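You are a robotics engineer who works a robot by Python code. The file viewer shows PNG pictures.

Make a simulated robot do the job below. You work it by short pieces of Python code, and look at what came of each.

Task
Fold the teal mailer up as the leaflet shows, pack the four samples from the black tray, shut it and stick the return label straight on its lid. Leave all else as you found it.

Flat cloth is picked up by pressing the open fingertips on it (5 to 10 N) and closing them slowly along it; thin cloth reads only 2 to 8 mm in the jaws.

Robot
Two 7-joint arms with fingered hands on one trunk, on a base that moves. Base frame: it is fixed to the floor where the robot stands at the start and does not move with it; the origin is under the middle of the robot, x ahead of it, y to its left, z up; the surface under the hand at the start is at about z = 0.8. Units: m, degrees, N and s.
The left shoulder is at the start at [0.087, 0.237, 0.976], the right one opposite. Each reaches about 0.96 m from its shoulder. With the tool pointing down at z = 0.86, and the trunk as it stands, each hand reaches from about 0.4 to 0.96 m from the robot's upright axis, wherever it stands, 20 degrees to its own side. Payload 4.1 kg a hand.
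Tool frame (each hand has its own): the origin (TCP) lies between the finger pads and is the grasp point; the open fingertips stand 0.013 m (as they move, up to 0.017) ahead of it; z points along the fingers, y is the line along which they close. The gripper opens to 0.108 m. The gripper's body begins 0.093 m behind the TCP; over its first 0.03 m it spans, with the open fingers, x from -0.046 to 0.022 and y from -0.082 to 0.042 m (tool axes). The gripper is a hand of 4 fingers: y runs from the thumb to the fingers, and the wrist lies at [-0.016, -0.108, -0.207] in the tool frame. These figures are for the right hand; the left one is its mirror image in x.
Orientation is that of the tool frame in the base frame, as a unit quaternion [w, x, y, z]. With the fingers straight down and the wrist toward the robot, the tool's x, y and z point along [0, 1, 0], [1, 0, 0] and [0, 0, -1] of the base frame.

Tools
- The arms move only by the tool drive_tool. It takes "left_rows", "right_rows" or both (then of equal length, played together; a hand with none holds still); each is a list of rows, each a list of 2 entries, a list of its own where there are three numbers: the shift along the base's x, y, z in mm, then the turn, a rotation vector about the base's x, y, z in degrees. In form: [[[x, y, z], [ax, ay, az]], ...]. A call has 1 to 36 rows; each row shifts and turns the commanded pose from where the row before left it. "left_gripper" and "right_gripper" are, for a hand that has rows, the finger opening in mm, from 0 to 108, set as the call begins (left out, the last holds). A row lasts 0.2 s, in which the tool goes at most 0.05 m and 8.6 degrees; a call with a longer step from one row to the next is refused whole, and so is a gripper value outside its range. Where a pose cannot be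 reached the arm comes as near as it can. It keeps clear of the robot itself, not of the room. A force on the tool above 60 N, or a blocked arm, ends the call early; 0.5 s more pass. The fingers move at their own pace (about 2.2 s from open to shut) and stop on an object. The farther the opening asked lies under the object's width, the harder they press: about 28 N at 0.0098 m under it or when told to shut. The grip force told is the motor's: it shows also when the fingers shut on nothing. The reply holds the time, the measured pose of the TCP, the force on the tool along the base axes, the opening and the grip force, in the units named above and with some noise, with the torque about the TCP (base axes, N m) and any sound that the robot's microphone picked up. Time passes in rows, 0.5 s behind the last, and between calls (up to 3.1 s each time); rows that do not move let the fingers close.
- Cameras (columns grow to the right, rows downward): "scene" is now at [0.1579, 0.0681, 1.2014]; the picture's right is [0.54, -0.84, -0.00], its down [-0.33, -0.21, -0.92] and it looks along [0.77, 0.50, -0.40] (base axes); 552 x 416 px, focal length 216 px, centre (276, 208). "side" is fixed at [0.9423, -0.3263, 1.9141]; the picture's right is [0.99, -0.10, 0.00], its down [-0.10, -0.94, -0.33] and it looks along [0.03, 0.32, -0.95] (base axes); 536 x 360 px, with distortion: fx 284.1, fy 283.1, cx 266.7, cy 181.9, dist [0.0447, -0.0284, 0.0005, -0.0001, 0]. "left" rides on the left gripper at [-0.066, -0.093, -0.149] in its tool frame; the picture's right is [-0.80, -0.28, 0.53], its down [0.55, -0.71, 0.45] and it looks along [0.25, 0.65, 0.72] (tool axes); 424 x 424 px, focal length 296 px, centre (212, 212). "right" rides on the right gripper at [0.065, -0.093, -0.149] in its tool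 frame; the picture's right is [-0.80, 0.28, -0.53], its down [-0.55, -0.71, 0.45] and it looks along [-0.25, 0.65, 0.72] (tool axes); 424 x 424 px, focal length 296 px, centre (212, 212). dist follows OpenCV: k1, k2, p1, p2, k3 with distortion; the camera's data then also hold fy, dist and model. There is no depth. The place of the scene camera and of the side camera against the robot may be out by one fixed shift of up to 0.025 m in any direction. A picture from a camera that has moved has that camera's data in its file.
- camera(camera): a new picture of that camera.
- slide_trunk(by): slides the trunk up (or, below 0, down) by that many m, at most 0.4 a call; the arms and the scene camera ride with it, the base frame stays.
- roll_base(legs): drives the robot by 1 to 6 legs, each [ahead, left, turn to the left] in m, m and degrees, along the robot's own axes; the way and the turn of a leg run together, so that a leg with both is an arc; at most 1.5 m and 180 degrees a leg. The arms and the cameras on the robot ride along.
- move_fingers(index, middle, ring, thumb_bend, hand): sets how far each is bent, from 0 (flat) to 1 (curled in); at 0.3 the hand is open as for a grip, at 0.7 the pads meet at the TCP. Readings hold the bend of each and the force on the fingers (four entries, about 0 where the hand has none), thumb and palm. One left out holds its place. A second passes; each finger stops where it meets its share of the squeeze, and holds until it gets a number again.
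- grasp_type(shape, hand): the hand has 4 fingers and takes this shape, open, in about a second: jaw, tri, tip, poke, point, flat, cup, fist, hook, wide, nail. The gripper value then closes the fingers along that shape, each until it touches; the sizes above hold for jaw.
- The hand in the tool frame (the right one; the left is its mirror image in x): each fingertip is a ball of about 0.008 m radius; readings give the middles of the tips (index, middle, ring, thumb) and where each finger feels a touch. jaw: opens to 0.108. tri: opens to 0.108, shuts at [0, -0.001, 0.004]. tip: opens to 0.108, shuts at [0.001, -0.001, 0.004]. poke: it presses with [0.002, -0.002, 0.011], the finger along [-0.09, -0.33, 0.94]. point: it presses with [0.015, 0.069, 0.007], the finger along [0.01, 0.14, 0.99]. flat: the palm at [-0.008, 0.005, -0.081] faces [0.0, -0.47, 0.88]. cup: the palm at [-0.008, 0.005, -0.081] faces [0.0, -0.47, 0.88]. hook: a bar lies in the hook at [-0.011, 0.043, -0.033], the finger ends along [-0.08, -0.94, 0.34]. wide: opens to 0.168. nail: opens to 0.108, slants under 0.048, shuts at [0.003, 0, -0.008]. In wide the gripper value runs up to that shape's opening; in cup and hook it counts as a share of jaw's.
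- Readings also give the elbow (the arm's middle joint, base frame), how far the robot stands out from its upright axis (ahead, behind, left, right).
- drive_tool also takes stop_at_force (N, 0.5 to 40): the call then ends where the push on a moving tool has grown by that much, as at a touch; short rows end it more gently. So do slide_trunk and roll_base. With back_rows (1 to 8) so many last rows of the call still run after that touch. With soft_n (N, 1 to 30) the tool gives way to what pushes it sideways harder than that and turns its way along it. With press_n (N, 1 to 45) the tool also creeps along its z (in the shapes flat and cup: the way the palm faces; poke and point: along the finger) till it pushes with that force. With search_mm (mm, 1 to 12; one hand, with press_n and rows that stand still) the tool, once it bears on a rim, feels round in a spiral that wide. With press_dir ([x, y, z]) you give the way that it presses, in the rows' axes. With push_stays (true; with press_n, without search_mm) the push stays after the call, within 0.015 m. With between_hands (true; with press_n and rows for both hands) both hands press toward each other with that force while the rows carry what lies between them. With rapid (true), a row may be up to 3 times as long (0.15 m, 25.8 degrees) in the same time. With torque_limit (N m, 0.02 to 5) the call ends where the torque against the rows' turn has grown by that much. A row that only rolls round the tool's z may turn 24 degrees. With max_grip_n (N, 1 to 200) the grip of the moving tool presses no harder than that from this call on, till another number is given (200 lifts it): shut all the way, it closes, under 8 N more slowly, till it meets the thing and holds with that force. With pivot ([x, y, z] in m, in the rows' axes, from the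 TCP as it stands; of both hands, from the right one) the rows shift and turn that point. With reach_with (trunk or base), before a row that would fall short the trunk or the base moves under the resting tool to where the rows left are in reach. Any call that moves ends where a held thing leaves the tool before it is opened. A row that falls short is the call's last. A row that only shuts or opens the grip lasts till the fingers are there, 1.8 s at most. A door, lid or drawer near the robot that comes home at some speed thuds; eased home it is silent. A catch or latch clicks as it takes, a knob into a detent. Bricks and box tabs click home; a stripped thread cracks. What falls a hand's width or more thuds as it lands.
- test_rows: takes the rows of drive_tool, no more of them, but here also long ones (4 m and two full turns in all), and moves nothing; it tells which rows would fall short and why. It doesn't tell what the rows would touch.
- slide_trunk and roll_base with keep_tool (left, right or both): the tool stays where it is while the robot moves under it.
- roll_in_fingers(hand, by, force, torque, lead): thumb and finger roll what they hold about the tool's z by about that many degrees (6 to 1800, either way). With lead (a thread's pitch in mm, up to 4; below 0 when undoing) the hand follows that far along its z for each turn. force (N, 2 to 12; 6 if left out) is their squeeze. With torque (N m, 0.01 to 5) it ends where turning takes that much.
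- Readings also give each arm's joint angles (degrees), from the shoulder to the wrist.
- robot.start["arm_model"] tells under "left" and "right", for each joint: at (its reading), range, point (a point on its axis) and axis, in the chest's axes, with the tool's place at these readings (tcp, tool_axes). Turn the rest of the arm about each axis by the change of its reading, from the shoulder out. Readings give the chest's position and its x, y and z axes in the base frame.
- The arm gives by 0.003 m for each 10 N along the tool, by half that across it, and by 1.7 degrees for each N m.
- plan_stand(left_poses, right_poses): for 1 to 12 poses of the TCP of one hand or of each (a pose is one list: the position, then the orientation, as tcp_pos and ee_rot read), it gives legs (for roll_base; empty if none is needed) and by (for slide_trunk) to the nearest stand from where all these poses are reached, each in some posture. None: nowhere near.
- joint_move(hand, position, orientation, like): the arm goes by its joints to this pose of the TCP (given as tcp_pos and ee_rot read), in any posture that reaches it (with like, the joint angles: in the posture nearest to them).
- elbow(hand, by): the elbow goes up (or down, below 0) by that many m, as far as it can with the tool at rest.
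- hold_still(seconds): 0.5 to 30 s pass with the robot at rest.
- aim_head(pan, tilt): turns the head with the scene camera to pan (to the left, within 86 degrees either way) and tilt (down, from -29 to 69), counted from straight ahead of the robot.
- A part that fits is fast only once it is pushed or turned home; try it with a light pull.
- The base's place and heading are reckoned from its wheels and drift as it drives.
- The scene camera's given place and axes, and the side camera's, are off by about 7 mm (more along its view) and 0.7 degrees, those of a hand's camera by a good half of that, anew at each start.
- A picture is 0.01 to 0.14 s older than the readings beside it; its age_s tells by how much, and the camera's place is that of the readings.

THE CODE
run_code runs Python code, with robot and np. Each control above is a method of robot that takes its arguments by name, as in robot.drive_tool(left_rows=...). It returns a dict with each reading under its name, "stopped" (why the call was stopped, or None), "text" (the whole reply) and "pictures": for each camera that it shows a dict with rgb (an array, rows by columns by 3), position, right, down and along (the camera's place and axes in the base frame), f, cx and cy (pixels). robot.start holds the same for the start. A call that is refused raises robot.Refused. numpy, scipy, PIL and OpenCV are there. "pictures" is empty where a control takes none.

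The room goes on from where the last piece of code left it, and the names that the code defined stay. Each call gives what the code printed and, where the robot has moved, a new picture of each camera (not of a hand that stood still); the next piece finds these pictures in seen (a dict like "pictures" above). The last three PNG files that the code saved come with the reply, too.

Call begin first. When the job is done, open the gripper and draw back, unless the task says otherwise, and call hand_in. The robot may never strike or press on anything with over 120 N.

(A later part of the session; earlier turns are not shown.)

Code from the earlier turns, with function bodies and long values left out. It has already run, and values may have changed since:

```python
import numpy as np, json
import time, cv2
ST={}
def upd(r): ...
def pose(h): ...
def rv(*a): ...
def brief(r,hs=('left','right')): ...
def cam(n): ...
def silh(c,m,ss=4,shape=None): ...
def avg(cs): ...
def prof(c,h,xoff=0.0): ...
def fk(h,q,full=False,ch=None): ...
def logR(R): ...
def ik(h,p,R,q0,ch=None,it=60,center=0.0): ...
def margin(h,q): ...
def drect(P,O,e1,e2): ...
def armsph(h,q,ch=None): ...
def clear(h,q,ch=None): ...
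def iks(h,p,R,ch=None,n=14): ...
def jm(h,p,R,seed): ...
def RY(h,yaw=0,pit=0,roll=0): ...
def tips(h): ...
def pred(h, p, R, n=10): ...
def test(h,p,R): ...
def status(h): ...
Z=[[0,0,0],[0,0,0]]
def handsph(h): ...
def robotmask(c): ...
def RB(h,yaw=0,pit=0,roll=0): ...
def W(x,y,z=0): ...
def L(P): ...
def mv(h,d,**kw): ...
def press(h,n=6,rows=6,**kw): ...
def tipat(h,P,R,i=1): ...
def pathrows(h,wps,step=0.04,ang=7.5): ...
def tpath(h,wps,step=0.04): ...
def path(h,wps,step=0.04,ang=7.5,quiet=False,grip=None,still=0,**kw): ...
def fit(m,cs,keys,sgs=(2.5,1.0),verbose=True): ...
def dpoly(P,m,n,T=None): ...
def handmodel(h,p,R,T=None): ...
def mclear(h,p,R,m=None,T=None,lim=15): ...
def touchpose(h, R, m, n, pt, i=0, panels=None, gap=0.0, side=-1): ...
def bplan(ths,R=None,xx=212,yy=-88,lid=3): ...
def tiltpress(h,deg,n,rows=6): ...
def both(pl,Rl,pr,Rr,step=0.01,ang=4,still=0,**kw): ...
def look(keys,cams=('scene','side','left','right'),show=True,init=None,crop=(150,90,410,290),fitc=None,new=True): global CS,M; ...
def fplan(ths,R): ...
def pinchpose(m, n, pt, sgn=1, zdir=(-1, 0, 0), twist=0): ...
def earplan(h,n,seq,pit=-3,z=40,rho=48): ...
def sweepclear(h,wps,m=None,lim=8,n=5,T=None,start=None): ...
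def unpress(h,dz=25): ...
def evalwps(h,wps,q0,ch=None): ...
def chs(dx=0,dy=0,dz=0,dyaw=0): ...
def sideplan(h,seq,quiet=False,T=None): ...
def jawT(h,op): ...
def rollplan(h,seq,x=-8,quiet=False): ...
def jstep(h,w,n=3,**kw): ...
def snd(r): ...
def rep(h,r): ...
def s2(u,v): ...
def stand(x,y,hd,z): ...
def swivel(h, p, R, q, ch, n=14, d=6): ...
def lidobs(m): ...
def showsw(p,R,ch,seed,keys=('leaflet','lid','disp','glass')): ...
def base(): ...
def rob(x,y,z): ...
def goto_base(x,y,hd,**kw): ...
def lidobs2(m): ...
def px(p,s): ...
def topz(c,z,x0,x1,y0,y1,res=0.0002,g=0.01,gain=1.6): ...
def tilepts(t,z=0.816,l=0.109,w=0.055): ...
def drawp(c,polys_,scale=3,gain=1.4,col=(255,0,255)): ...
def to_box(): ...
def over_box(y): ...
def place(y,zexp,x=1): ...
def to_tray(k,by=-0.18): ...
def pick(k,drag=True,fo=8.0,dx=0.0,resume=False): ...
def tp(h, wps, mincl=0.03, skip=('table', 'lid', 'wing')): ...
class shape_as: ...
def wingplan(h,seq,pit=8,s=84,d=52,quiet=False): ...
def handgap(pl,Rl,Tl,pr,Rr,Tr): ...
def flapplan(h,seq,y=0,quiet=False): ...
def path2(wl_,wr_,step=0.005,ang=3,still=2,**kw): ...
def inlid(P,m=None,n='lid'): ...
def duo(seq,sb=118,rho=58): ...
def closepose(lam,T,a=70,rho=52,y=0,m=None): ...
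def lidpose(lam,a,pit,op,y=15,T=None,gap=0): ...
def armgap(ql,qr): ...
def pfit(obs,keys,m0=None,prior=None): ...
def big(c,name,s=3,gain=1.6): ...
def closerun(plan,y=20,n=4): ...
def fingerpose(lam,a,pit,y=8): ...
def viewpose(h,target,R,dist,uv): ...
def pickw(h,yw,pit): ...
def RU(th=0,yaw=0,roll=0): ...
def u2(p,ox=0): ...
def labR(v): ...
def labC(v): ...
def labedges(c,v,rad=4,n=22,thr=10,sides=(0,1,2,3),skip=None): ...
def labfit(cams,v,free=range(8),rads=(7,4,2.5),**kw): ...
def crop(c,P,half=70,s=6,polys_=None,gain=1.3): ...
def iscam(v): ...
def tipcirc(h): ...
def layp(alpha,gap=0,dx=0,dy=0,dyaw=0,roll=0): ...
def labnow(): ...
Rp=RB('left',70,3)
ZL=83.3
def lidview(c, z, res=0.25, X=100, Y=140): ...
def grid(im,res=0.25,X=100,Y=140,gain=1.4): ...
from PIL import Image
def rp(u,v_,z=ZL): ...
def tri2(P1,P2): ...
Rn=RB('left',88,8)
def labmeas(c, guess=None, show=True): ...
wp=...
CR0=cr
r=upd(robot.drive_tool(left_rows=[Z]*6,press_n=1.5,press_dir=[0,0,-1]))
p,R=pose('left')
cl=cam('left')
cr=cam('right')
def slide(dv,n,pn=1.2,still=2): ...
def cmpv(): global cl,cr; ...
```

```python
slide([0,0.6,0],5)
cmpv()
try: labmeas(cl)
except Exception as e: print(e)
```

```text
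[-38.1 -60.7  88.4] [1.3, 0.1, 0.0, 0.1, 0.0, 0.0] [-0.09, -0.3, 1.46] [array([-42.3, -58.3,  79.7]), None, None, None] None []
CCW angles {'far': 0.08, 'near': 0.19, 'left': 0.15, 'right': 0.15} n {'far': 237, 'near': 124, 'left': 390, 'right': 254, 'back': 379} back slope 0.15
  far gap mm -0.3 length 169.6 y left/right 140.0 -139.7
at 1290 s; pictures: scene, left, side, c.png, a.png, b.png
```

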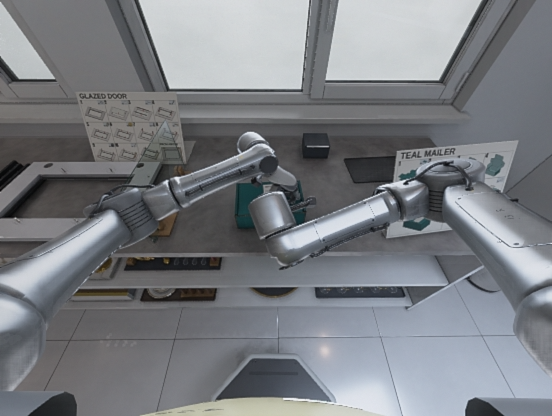

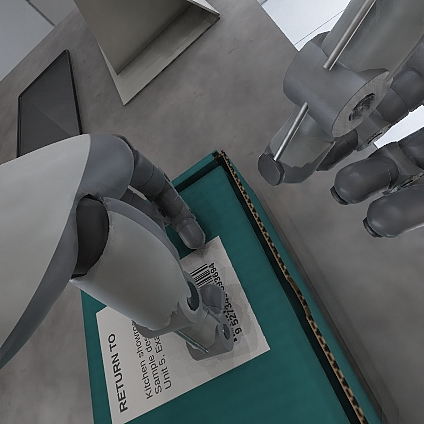

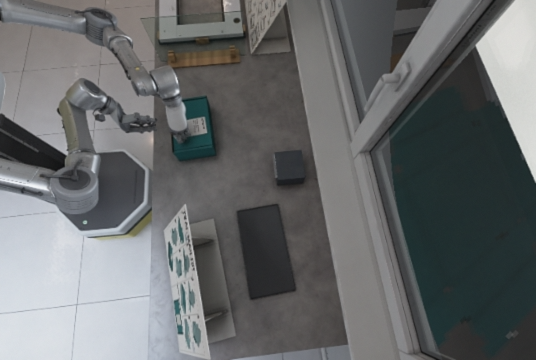

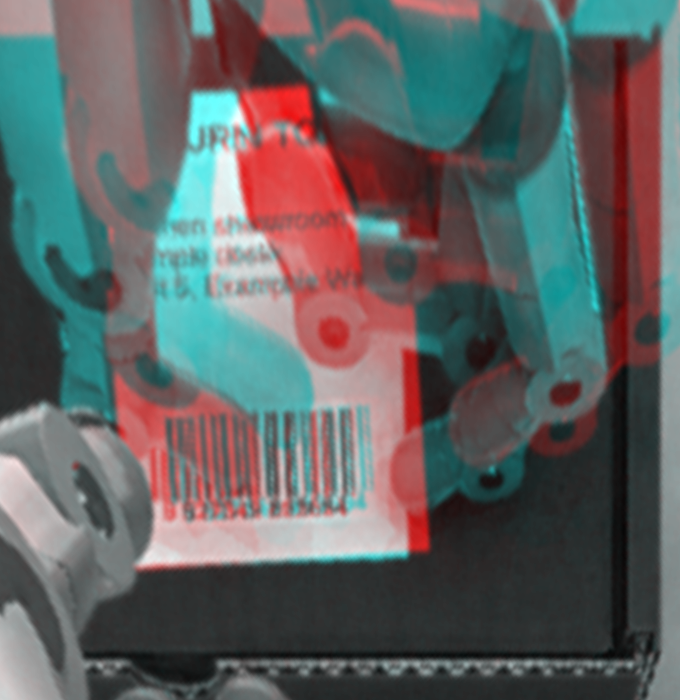

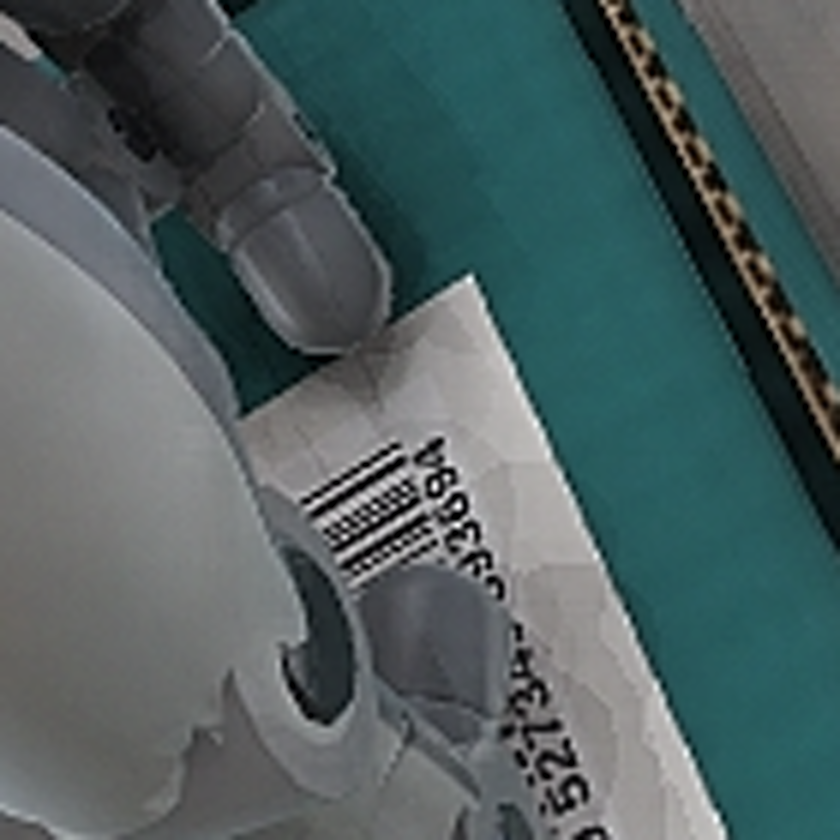

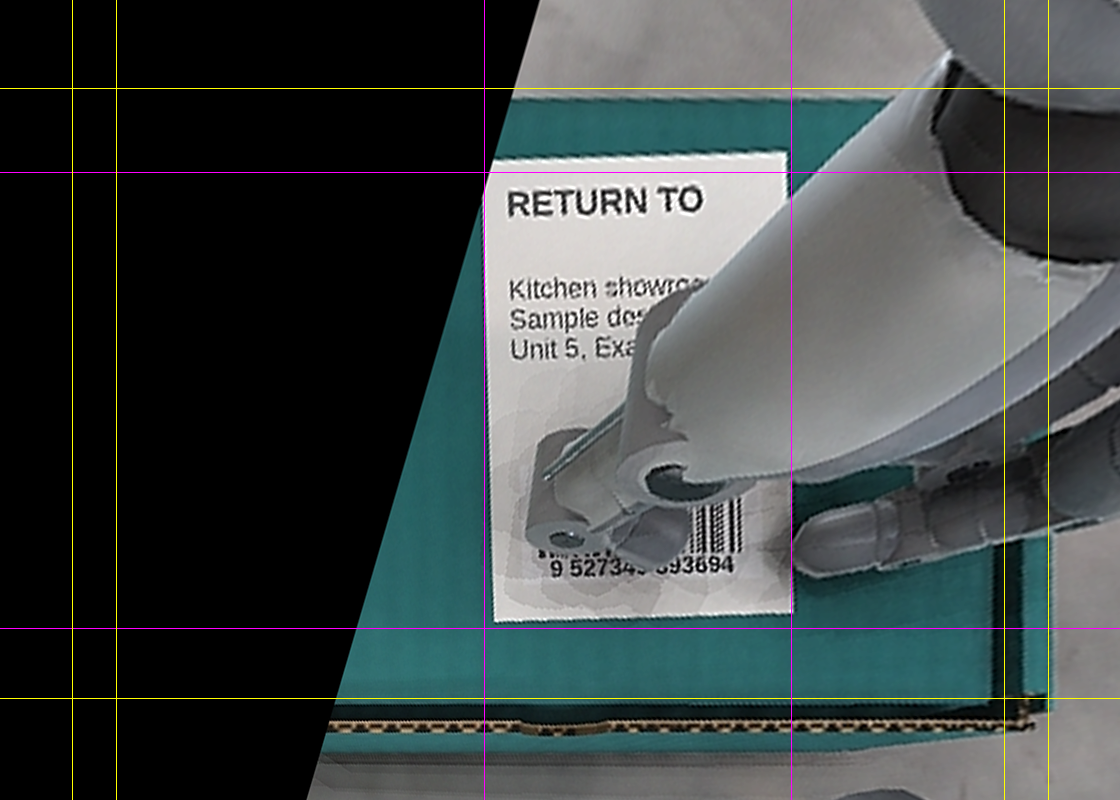

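```python
r=upd(robot.drive_tool(left_rows=[[[0,-1.5,1],[0,0,0]],[[0,-1.5,3],[0,0,0]],[[0,0,8],[0,0,0]],[[0,0,8],[0,0,0]]]))
Rn2=RB('left',75,8)
wp=[(tipat('left',W(20,-55,125),Rn,0),Rn),(tipat('left',W(72,-43,118),Rn2,0),Rn2),(tipat('left',W(72,-43,101),Rn2,0),Rn2)]
assert tp('left',wp)
r=path('left',wp,step=0.012,ang=4,still=3,stop_at_force=4)
print([L(t).round(1) for t in tips('left')])
cl=cam('left');cr=cam('right')
labmeas(cl);labmeas(cr)
Image.fromarray(grid(lidview(cl,ZL))).save('b.png')
Image.fromarray(grid(lidview(cr,ZL))).save('c.png')
```

```text
left pred q [ 62.  18. -52.  60.  71. -65. -27.] err 0.0002 margin 41 {'glass': 0.117, 'lid': 0.069, 'boxR': 0.096}
    every row is in reach
left p [0.7543 0.2879 0.8952] F [-0.8, -0.1, 1.3] op 0.0305 gf 0.0 ff [0.1, 0.0, 0.0, 0.0, 0.1, 0.0]
  TXT: left joints allow a turn about the tool's z of: [20.0, -110.0]
  err mm [-0.5 -1.2 -0.9] deg [-0.3  0.3 -0. ] meanF [0.09, -0.03, 0.17] touch None
[array([ 71.4, -44.1, 100.1]), array([ 76.7, -21.7, 147. ]), array([ 93.2, -14.7, 155.3]), array([ 61.3,  -1. , 107.2])]
CCW angles {'far': 1.85, 'near': 1.65, 'left': 1.52, 'right': 1.04} n {'far': 206, 'near': 176, 'left': 365, 'right': 390, 'back': 401} back slope 0.02
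  far gap mm 14.9 length 113.4 y left/right 18.8 -56.8
CCW angles {'far': 1.85, 'near': 1.82, 'left': 2.25, 'right': 1.76} n {'far': 263, 'near': 259, 'left': 277, 'right': 390, 'back': 712} back slope 0.04
  far gap mm 12.4 length 118.0 y left/right 20.9 -55.5
at 1297 s; pictures: scene, left, side, b.png, c.png
```

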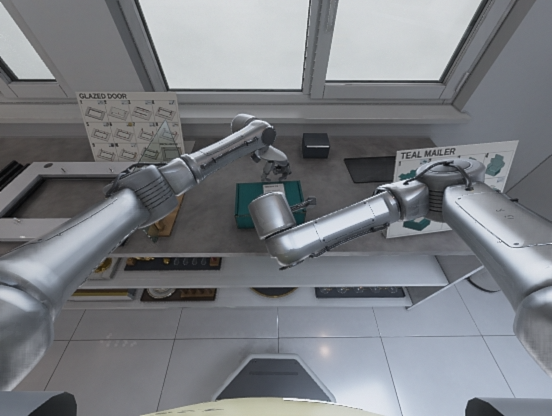

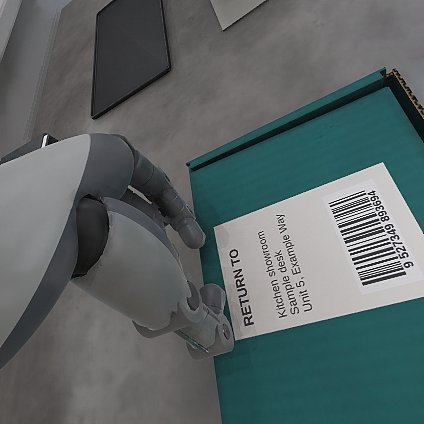

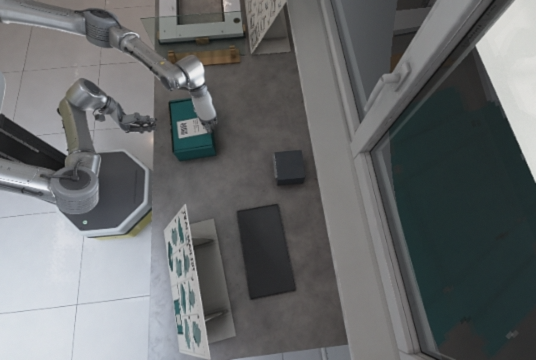

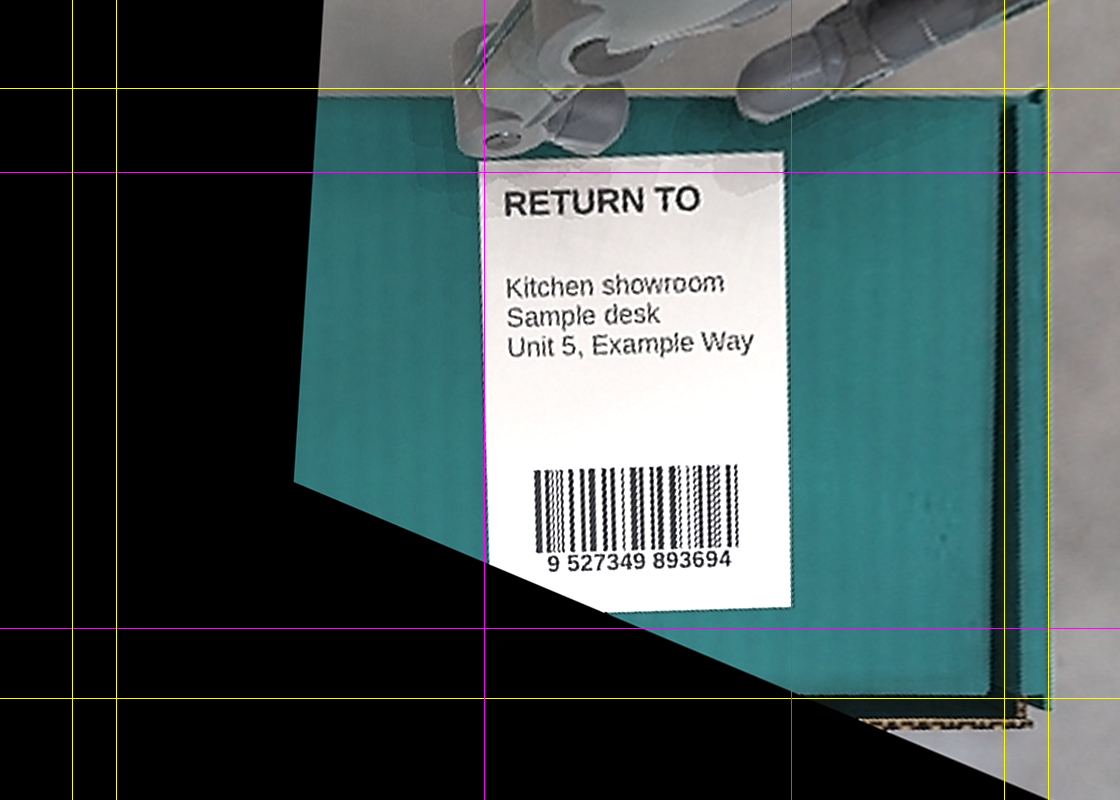

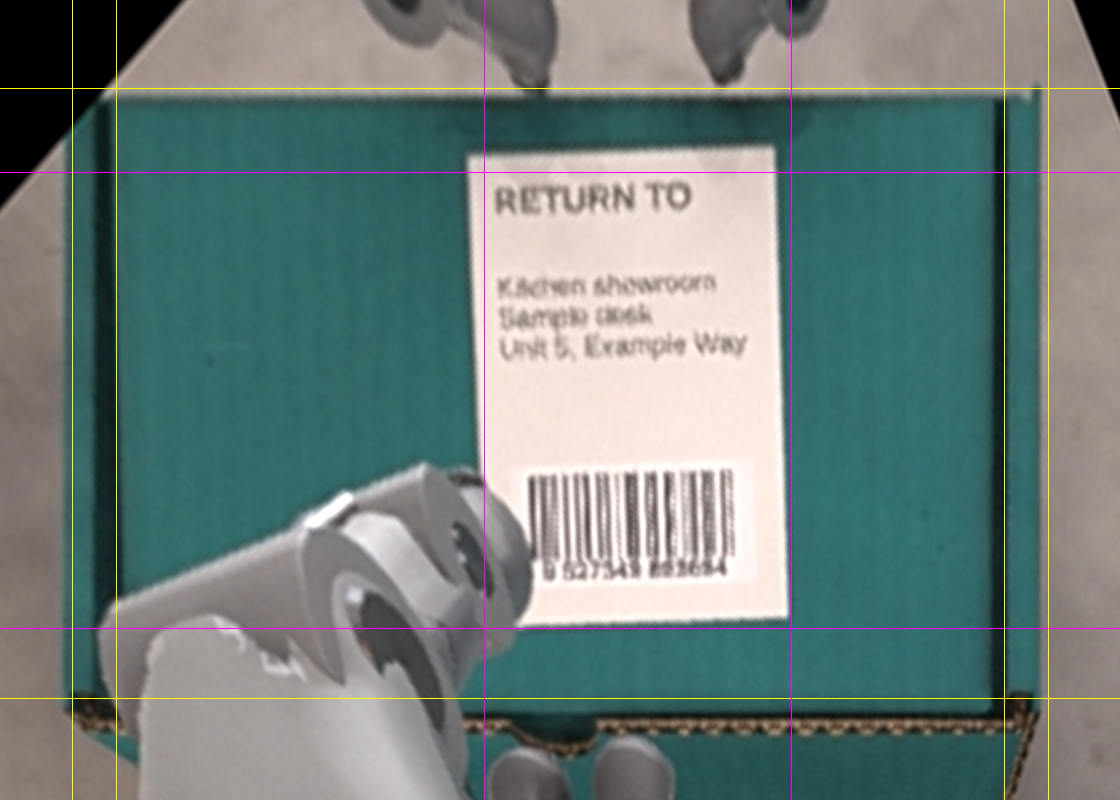

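```python
r=upd(robot.drive_tool(left_rows=[[[0.2,0,-2],[0,0,0]]]*3+[Z]*2));print(L(tips('left')[0]).round(1),r['left_finger forces'])
for k in range(8):
    if r['left_finger forces'][0]>0.25: break
    r=upd(robot.drive_tool(left_rows=[[[0,0,-1],[0,0,0]]]+[Z]*3))
    print(L(tips('left')[0]).round(1),r['left_finger forces'],r.get('left_mean force'))
r=slide([0,0,0],3)
cl=cam('left');cr=cam('right');labmeas(cr)
p,R=pose('left');t=r.get('left_touch')
tx=L(p+R@np.array(t[0]))[0] if t and t[0] is not None else None
print('touch x',tx)
if tx is not None and tx>63.5:
    slide([-0.7,0,0],int(round((tx-60)/0.7)))
    cl=cam('left');cr=cam('right');labmeas(cr);labmeas(cl)
Image.fromarray(grid(lidview(cl,ZL))).save('b.png')
Image.fromarray(grid(lidview(cr,ZL))).save('c.png')
```

```text
[ 71.7 -43.8  94.6] [0.0, 0.0, 0.0, 0.0, 0.0, 0.1]
[ 71.8 -43.6  94.7] [0.0, 0.1, 0.1, 0.0, 0.0, 0.0] [0.0, -0.28, -0.06]
[ 72.6 -44.8  93.1] [0.0, 0.0, 0.0, 0.0, 0.1, 0.1] [-0.06, -0.02, 0.12]
[ 70.7 -44.   93. ] [1.7, 0.1, 0.0, 0.0, 0.0, 0.0] [0.07, 0.2, 1.17]
[ 71.5 -44.4  92.6] [1.5, 0.1, 0.0, 0.0, 0.1, 0.1] [0.03, 0.42, 1.71] [array([ 66.7, -41.3,  83.7]), None, None, None] None []
CCW angles {'far': 1.82, 'near': 1.71, 'left': 2.18, 'right': 1.75} n {'far': 195, 'near': 258, 'left': 292, 'right': 390, 'back': 589} back slope 0.05
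  far gap mm 12.5 length 117.9 y left/right 20.9 -55.5
touch x 66.66444331138307
[ 63.8 -46.2  92.8] [1.6, 0.0, 0.0, 0.0, 0.0, 0.0] [-0.1, 0.1, 0.7] [array([ 59.7, -44. ,  84.2]), None, None, None] None []
CCW angles {'far': -0.06, 'near': 1.42, 'left': 1.63, 'right': 1.31} n {'far': 183, 'near': 261, 'left': 291, 'right': 390, 'back': 452} back slope 0.03
  far gap mm 14.2 length 117.8 y left/right 20.9 -55.5
CCW angles {'far': 0.46, 'near': 1.29, 'left': 1.08, 'right': 0.57} n {'far': 124, 'near': 198, 'left': 377, 'right': 390, 'back': 284} back slope 0.09
  far gap mm 16.3 length 112.9 y left/right 18.7 -56.3
at 1305 s; pictures: scene, left, side, b.png, c.png
```

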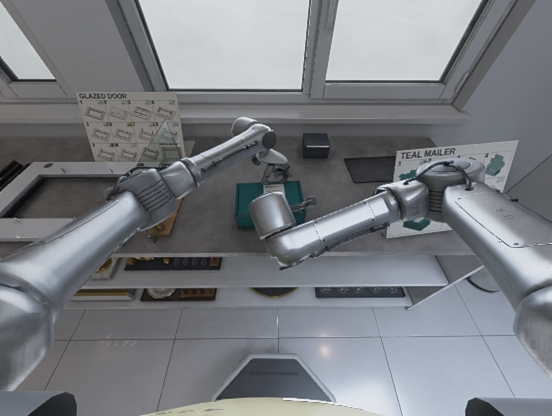

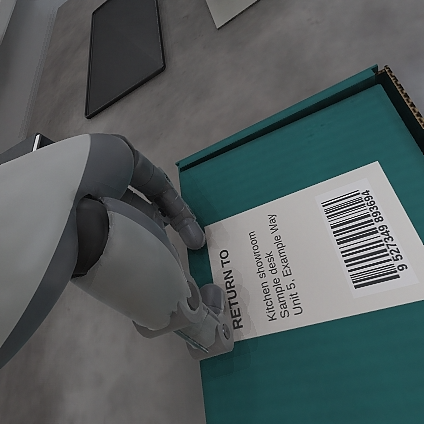

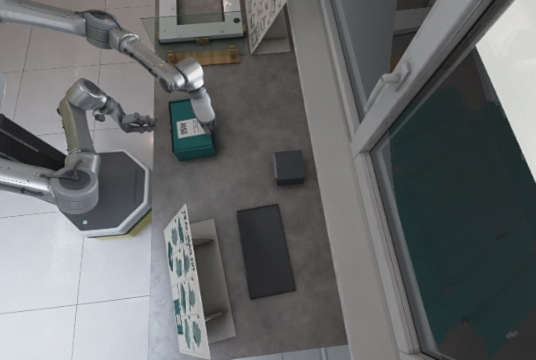

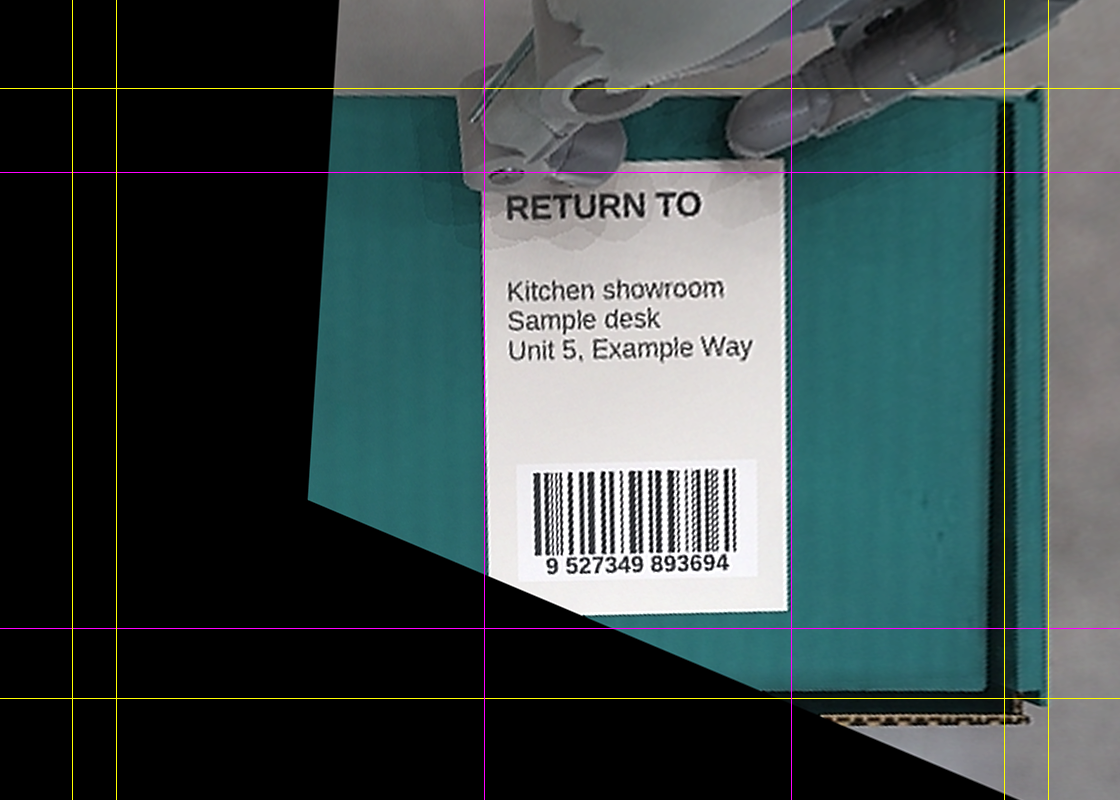

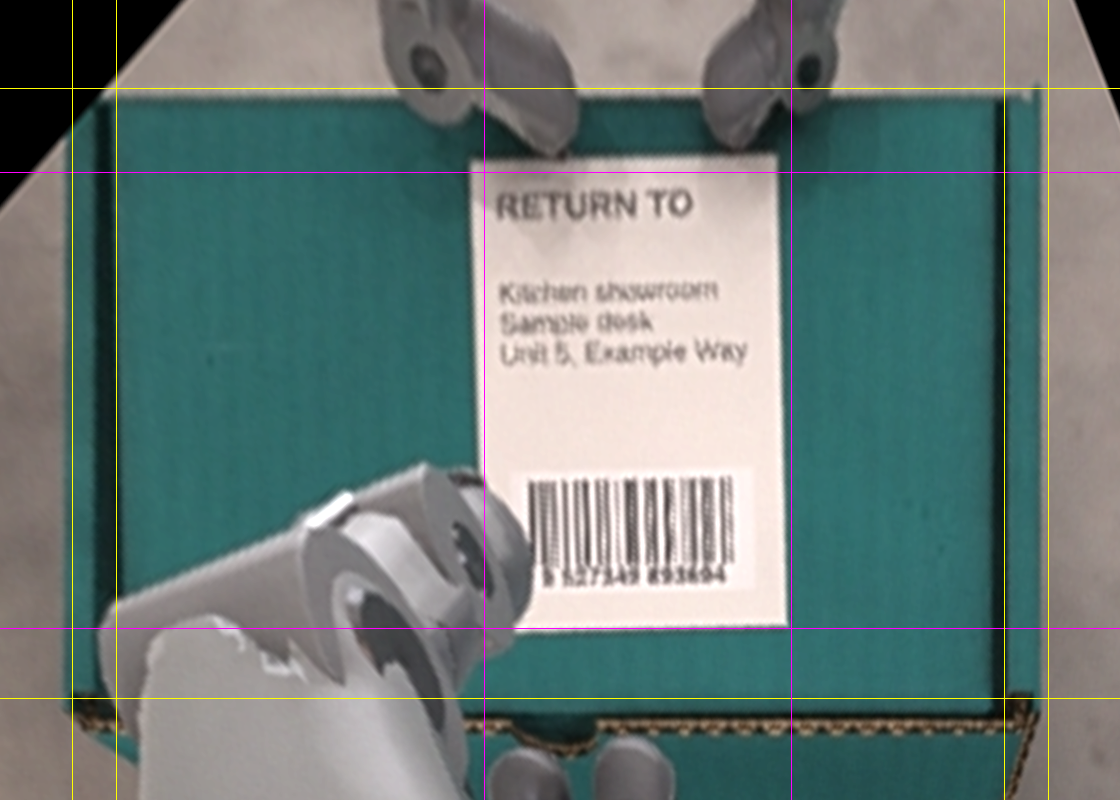

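```python
slide([-0.65,0,0],6)
cl=cam('left');cr=cam('right');labmeas(cr);labmeas(cl)
Image.fromarray(grid(lidview(cl,ZL))).save('b.png')
Image.fromarray(grid(lidview(cr,ZL))).save('c.png')
```

```text
[ 61.7 -46.4  91.5] [1.1, 0.1, 0.1, 0.0, 0.0, 0.0] [0.01, -0.14, 1.05] [array([ 57. , -44.3,  82.7]), None, None, None] None []
CCW angles {'far': -0.66, 'near': 0.14, 'left': 0.54, 'right': 0.32} n {'far': 164, 'near': 263, 'left': 274, 'right': 390, 'back': 440} back slope -0.1
  far gap mm 17.9 length 117.4 y left/right 20.9 -55.5
CCW angles {'far': -0.27, 'near': 0.45, 'left': 0.22, 'right': -0.38} n {'far': 126, 'near': 211, 'left': 383, 'right': 390, 'back': 260} back slope 0.11
  far gap mm 19.4 length 113.5 y left/right 18.8 -56.7
at 1307 s; pictures: scene, left, side, b.png, c.png
```

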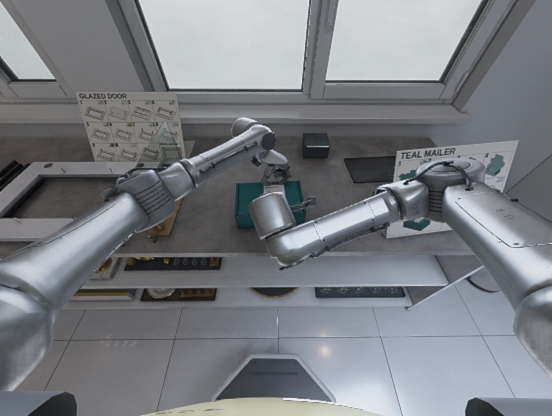

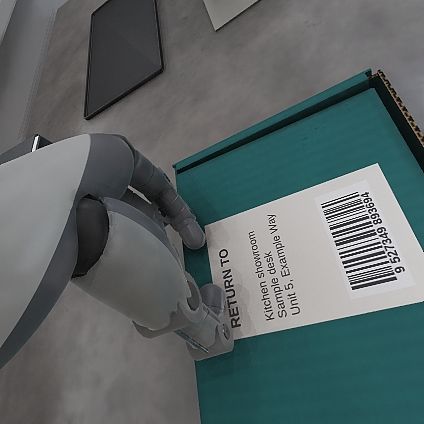

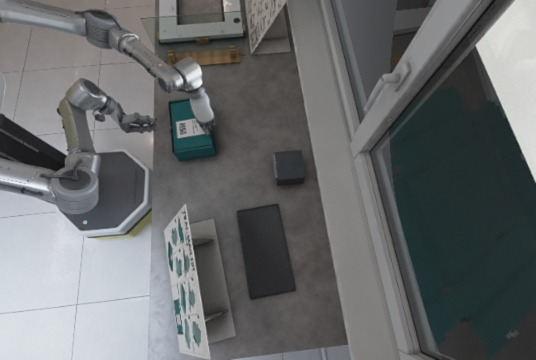

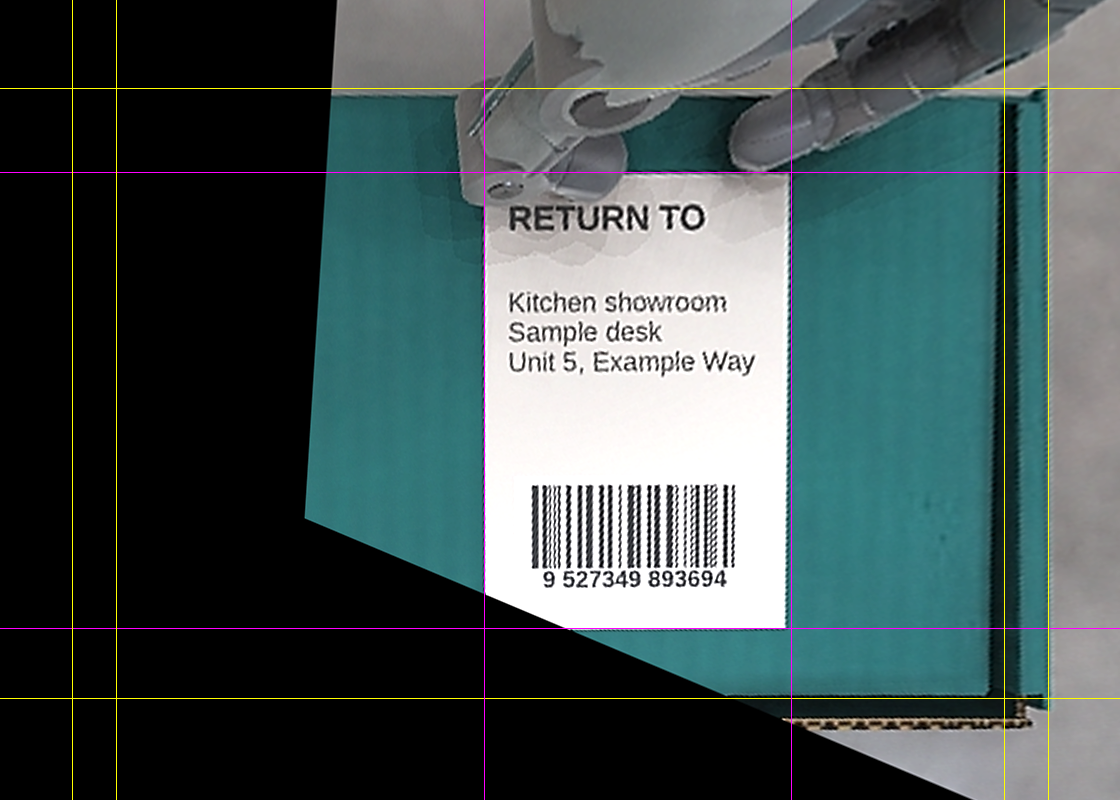

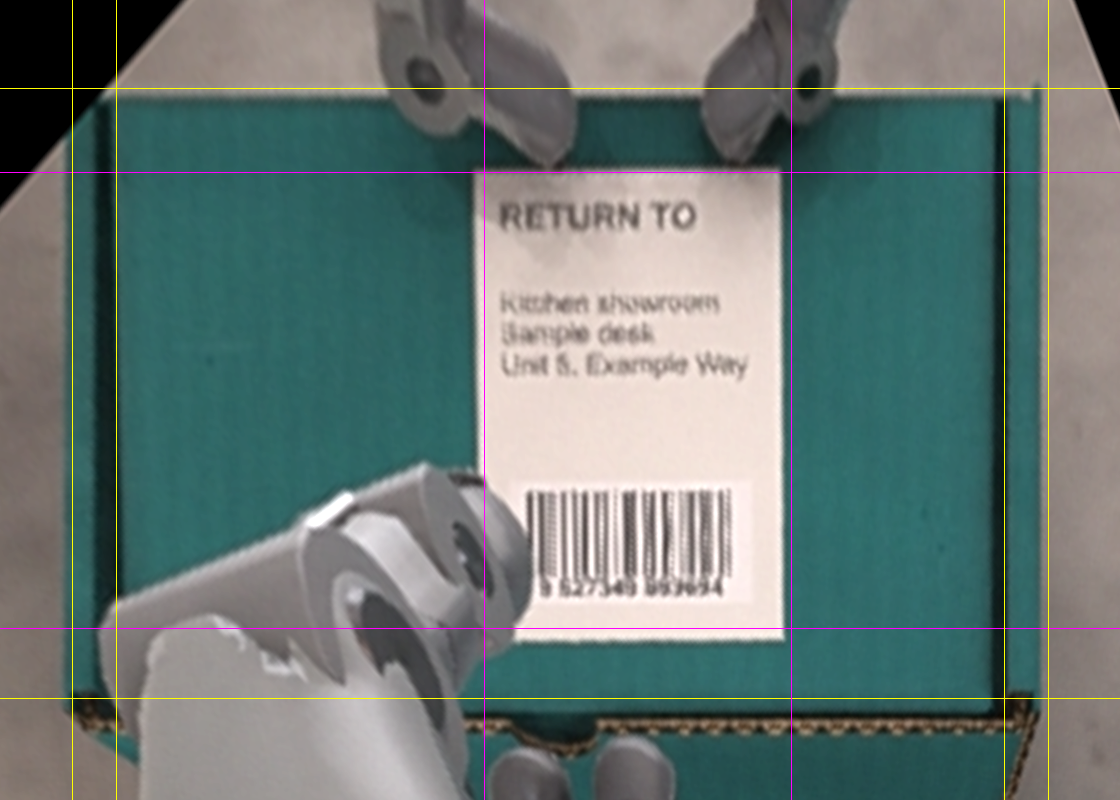

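```python
b=(rv(0,0,4.5)@np.array([1.5,0,0.3])).tolist()
r=upd(robot.drive_tool(left_rows=[[b,[0,0,0]]]*2+[Z]+[[[0,0,4],[0,0,0]]]+[[[0,0,12],[0,0,0]]]*4))
r=upd(robot.grasp_type(shape='poke',hand='left'));brief(r,('left',));print(r['left_fingertips'])
wp=[(tipat('left',W(3,-19,125),Rp,0),Rp),(tipat('left',W(3,-19,99),Rp,0),Rp)]
assert tp('left',wp)
r=path('left',wp,step=0.012,ang=4,still=3,stop_at_force=4)
print(L(tips('left')[0]).round(1))
cr=cam('right');labmeas(cr)
r=upd(robot.drive_tool(left_rows=[[[0,0,-1],[0,0,0]]]*10,stop_at_force=1.5));print(L(tips('left')[0]).round(1),r['left_finger forces'],r['stopped'])
r=slide([0,0,0],10,pn=6)
cl=cam('left');cr=cam('right');labmeas(cr)
Image.fromarray(grid(lidview(cl,ZL))).save('b.png')
Image.fromarray(grid(lidview(cr,ZL))).save('c.png')
```

```text
left p [0.7479 0.2857 0.938 ] F [0.3, 0.8, -0.3] op 0.0002 gf 0.0 ff [0.0, 0.0, 0.0, 0.1, 0.0, 0.0]
[[-0.0025, 0.0061, 0.0044], [0.0098, -0.0044, -0.0478], [0.0273, -0.007, -0.0563], [-0.0061, -0.0023, -0.0427]]
left pred q [ 51.  26. -51.  86.  60. -64.  -9.] err 0.0 margin 48 {'glass': 0.092, 'lid': 0.079, 'boxR': 0.115}
    every row is in reach
left p [0.6901 0.2942 0.9048] F [0.1, 1.8, -0.5] op 0.0002 gf 0.1 ff [0.1, 0.0, 0.0, 0.0, 0.1, 0.1]
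  TXT: left joints allow a turn about the tool's z of: [70.0, -60.0]
  err mm [-0.6  2.5  1.1] deg [0.  0.2 0.2] meanF [0.01, 0.31, 0.05] touch None
[  0.9 -10.8 101.9]
CCW angles {'far': 0.74, 'near': 0.03, 'left': 0.54, 'right': 0.23} n {'far': 170, 'near': 265, 'left': 275, 'right': 390, 'back': 455} back slope -0.14
  far gap mm 17.4 length 118.0 y left/right 20.8 -55.5
[ -0.2 -12.4  92.8] [0.0, 0.1, 0.0, 0.0, 0.0, 0.0] None
[-4.4 -3.4 92.1] [3.7, 0.0, 0.1, 0.1, 0.1, 0.1] [0.39, -0.29, 4.09] [array([-7.2, -4.9, 83.1]), None, None, None] None []
CCW angles {'far': 1.18, 'near': 0.12, 'left': -0.21, 'right': 0.18} n {'far': 76, 'near': 265, 'left': 311, 'right': 390, 'back': 325} back slope -0.21
  far gap mm 17.5 length 118.1 y left/right 140.0 -55.7
at 1320 s; pictures: scene, left, side, b.png, c.png
```

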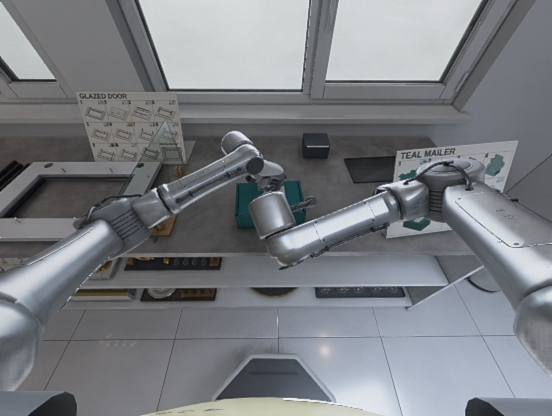

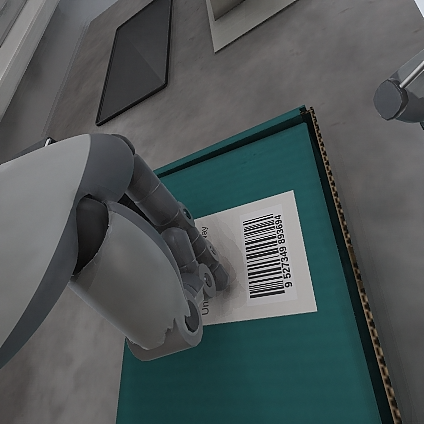

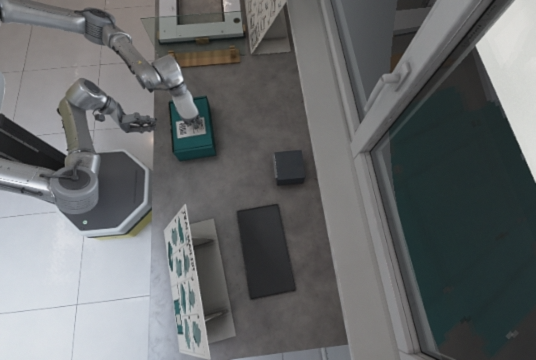

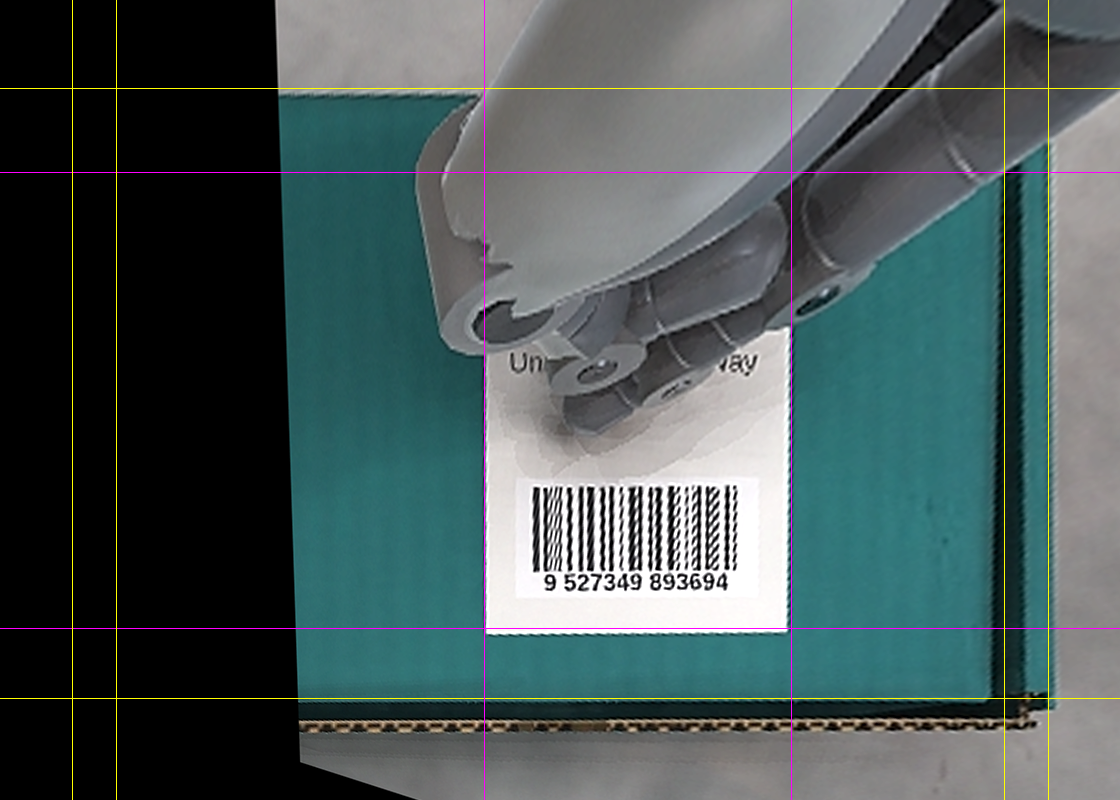

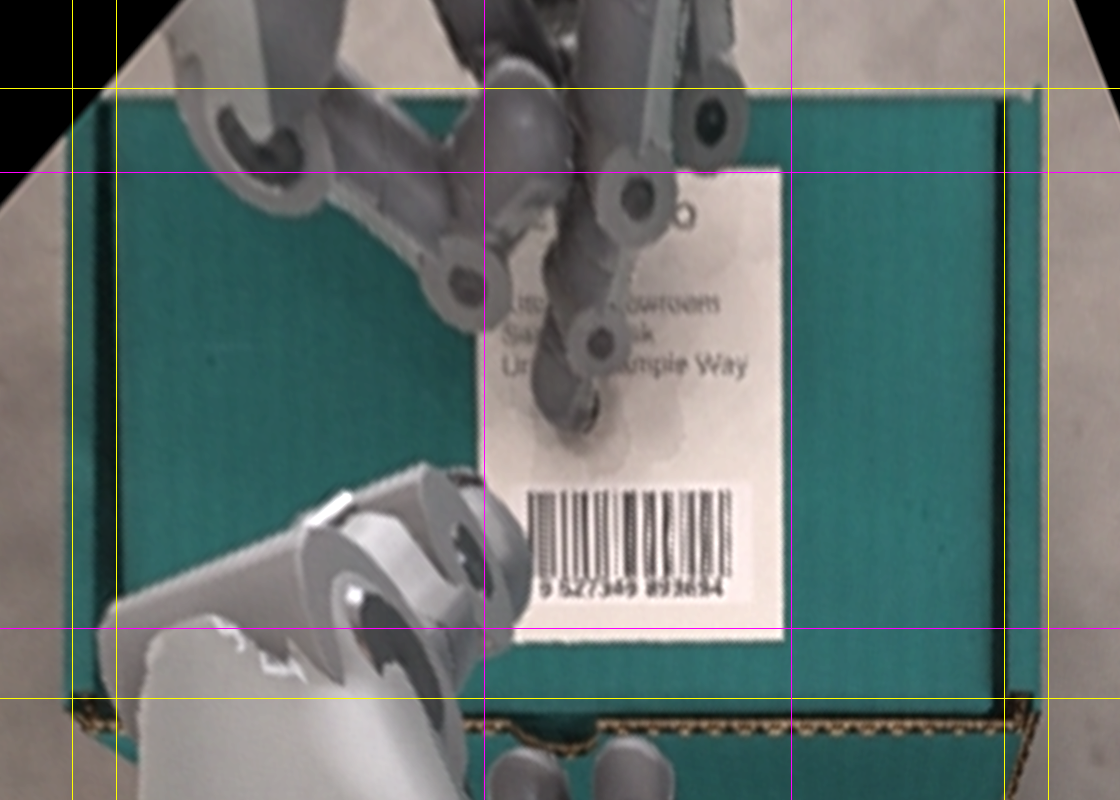

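```python
r=upd(robot.drive_tool(left_rows=[[[0,0,5],[0,0,0]]]*5+[Z]*3));print(r['left_fingertips'][0],r['left_bend'])
Rq=RB('left',70,-13)
ti=np.array([-0.0024,0.001,0.003])
def at(x,y,z,R=None):
    R=Rq if R is None else R
    return (W(x,y,z)-R@ti,R)
assert tp('left',[at(0,-19,112),at(0,-19,90),at(45,8,90),at(45,-46,90),at(-45,-46,90),at(-45,8,90)])
qr=np.array(ST['right_joint angles']);pr,Rr=pose('right')
for x,y in((-45,8),(-45,-46)):
    p_,R_=at(x,y,88);q,e=ik('left',p_,R_,np.array(ST['left_joint angles']));print(armgap(q,qr),handgap(p_,R_,np.array(ST['left_fingertips']),pr,Rr,np.array(ST['right_fingertips'])))
def spot(x,y,pn=8):
    path('left',[at(x,y,110),at(x,y,98)],step=0.015,ang=5,still=1,quiet=True)
    r=upd(robot.drive_tool(left_rows=[[[0,0,-1.5],[0,0,0]]]*9,stop_at_force=2));print('touch',L(tips('left')[0]).round(1),r['left_finger forces'],r['stopped'])
    r=slide([0,0,0],10,pn=pn);print('   F',r['left_contact_force'])
    return r
def up():
    return upd(robot.drive_tool(left_rows=[[[0,0,6],[0,0,0]]]*4))
r=spot(0,-19)
cl=cam('left');cr=cam('right');labmeas(cr)
Image.fromarray(grid(lidview(cr,ZL))).save('c.png')
```

```text
[-0.0029, 0.0018, 0.0033] [0.71, 0.93, 0.95, 1.0]
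left pred q [ 36.  33. -46. 101.  58. -51. -11.] err 0.0001 margin 43 {'glass': 0.073, 'lid': 0.07, 'boxR': 0.104}
    every row is in reach
0.081 (0.047, 'pa', 'Tt')
0.043 (0.027, 'Tp', 'Tt')
touch [ -0.6 -16.1  90.5] [0.1, 0.2, 0.1, 0.0, 0.0, 0.0] stopped in row 7 (left hand): the force on the tool changed by as much as was asked; the commanded pose now lies on the row's line, as far along as the tool got
[ -2.2 -17.2  88.4] [7.8, 0.0, 0.0, 0.0, 0.0, 0.0] [-0.97, 0.52, 7.58] [array([ -1.9, -23.3,  81. ]), None, None, None] None []
   F [-1.9, 1.3, 7.3]
CCW angles {'far': -0.28, 'near': -0.25, 'left': -0.25, 'right': -0.02} n {'far': 158, 'near': 265, 'left': 278, 'right': 390, 'back': 403} back slope -0.25
  far gap mm -25.1 length 199.7 y left/right 140.0 -120.1
at 1328 s; pictures: scene, left, side, c.png
```

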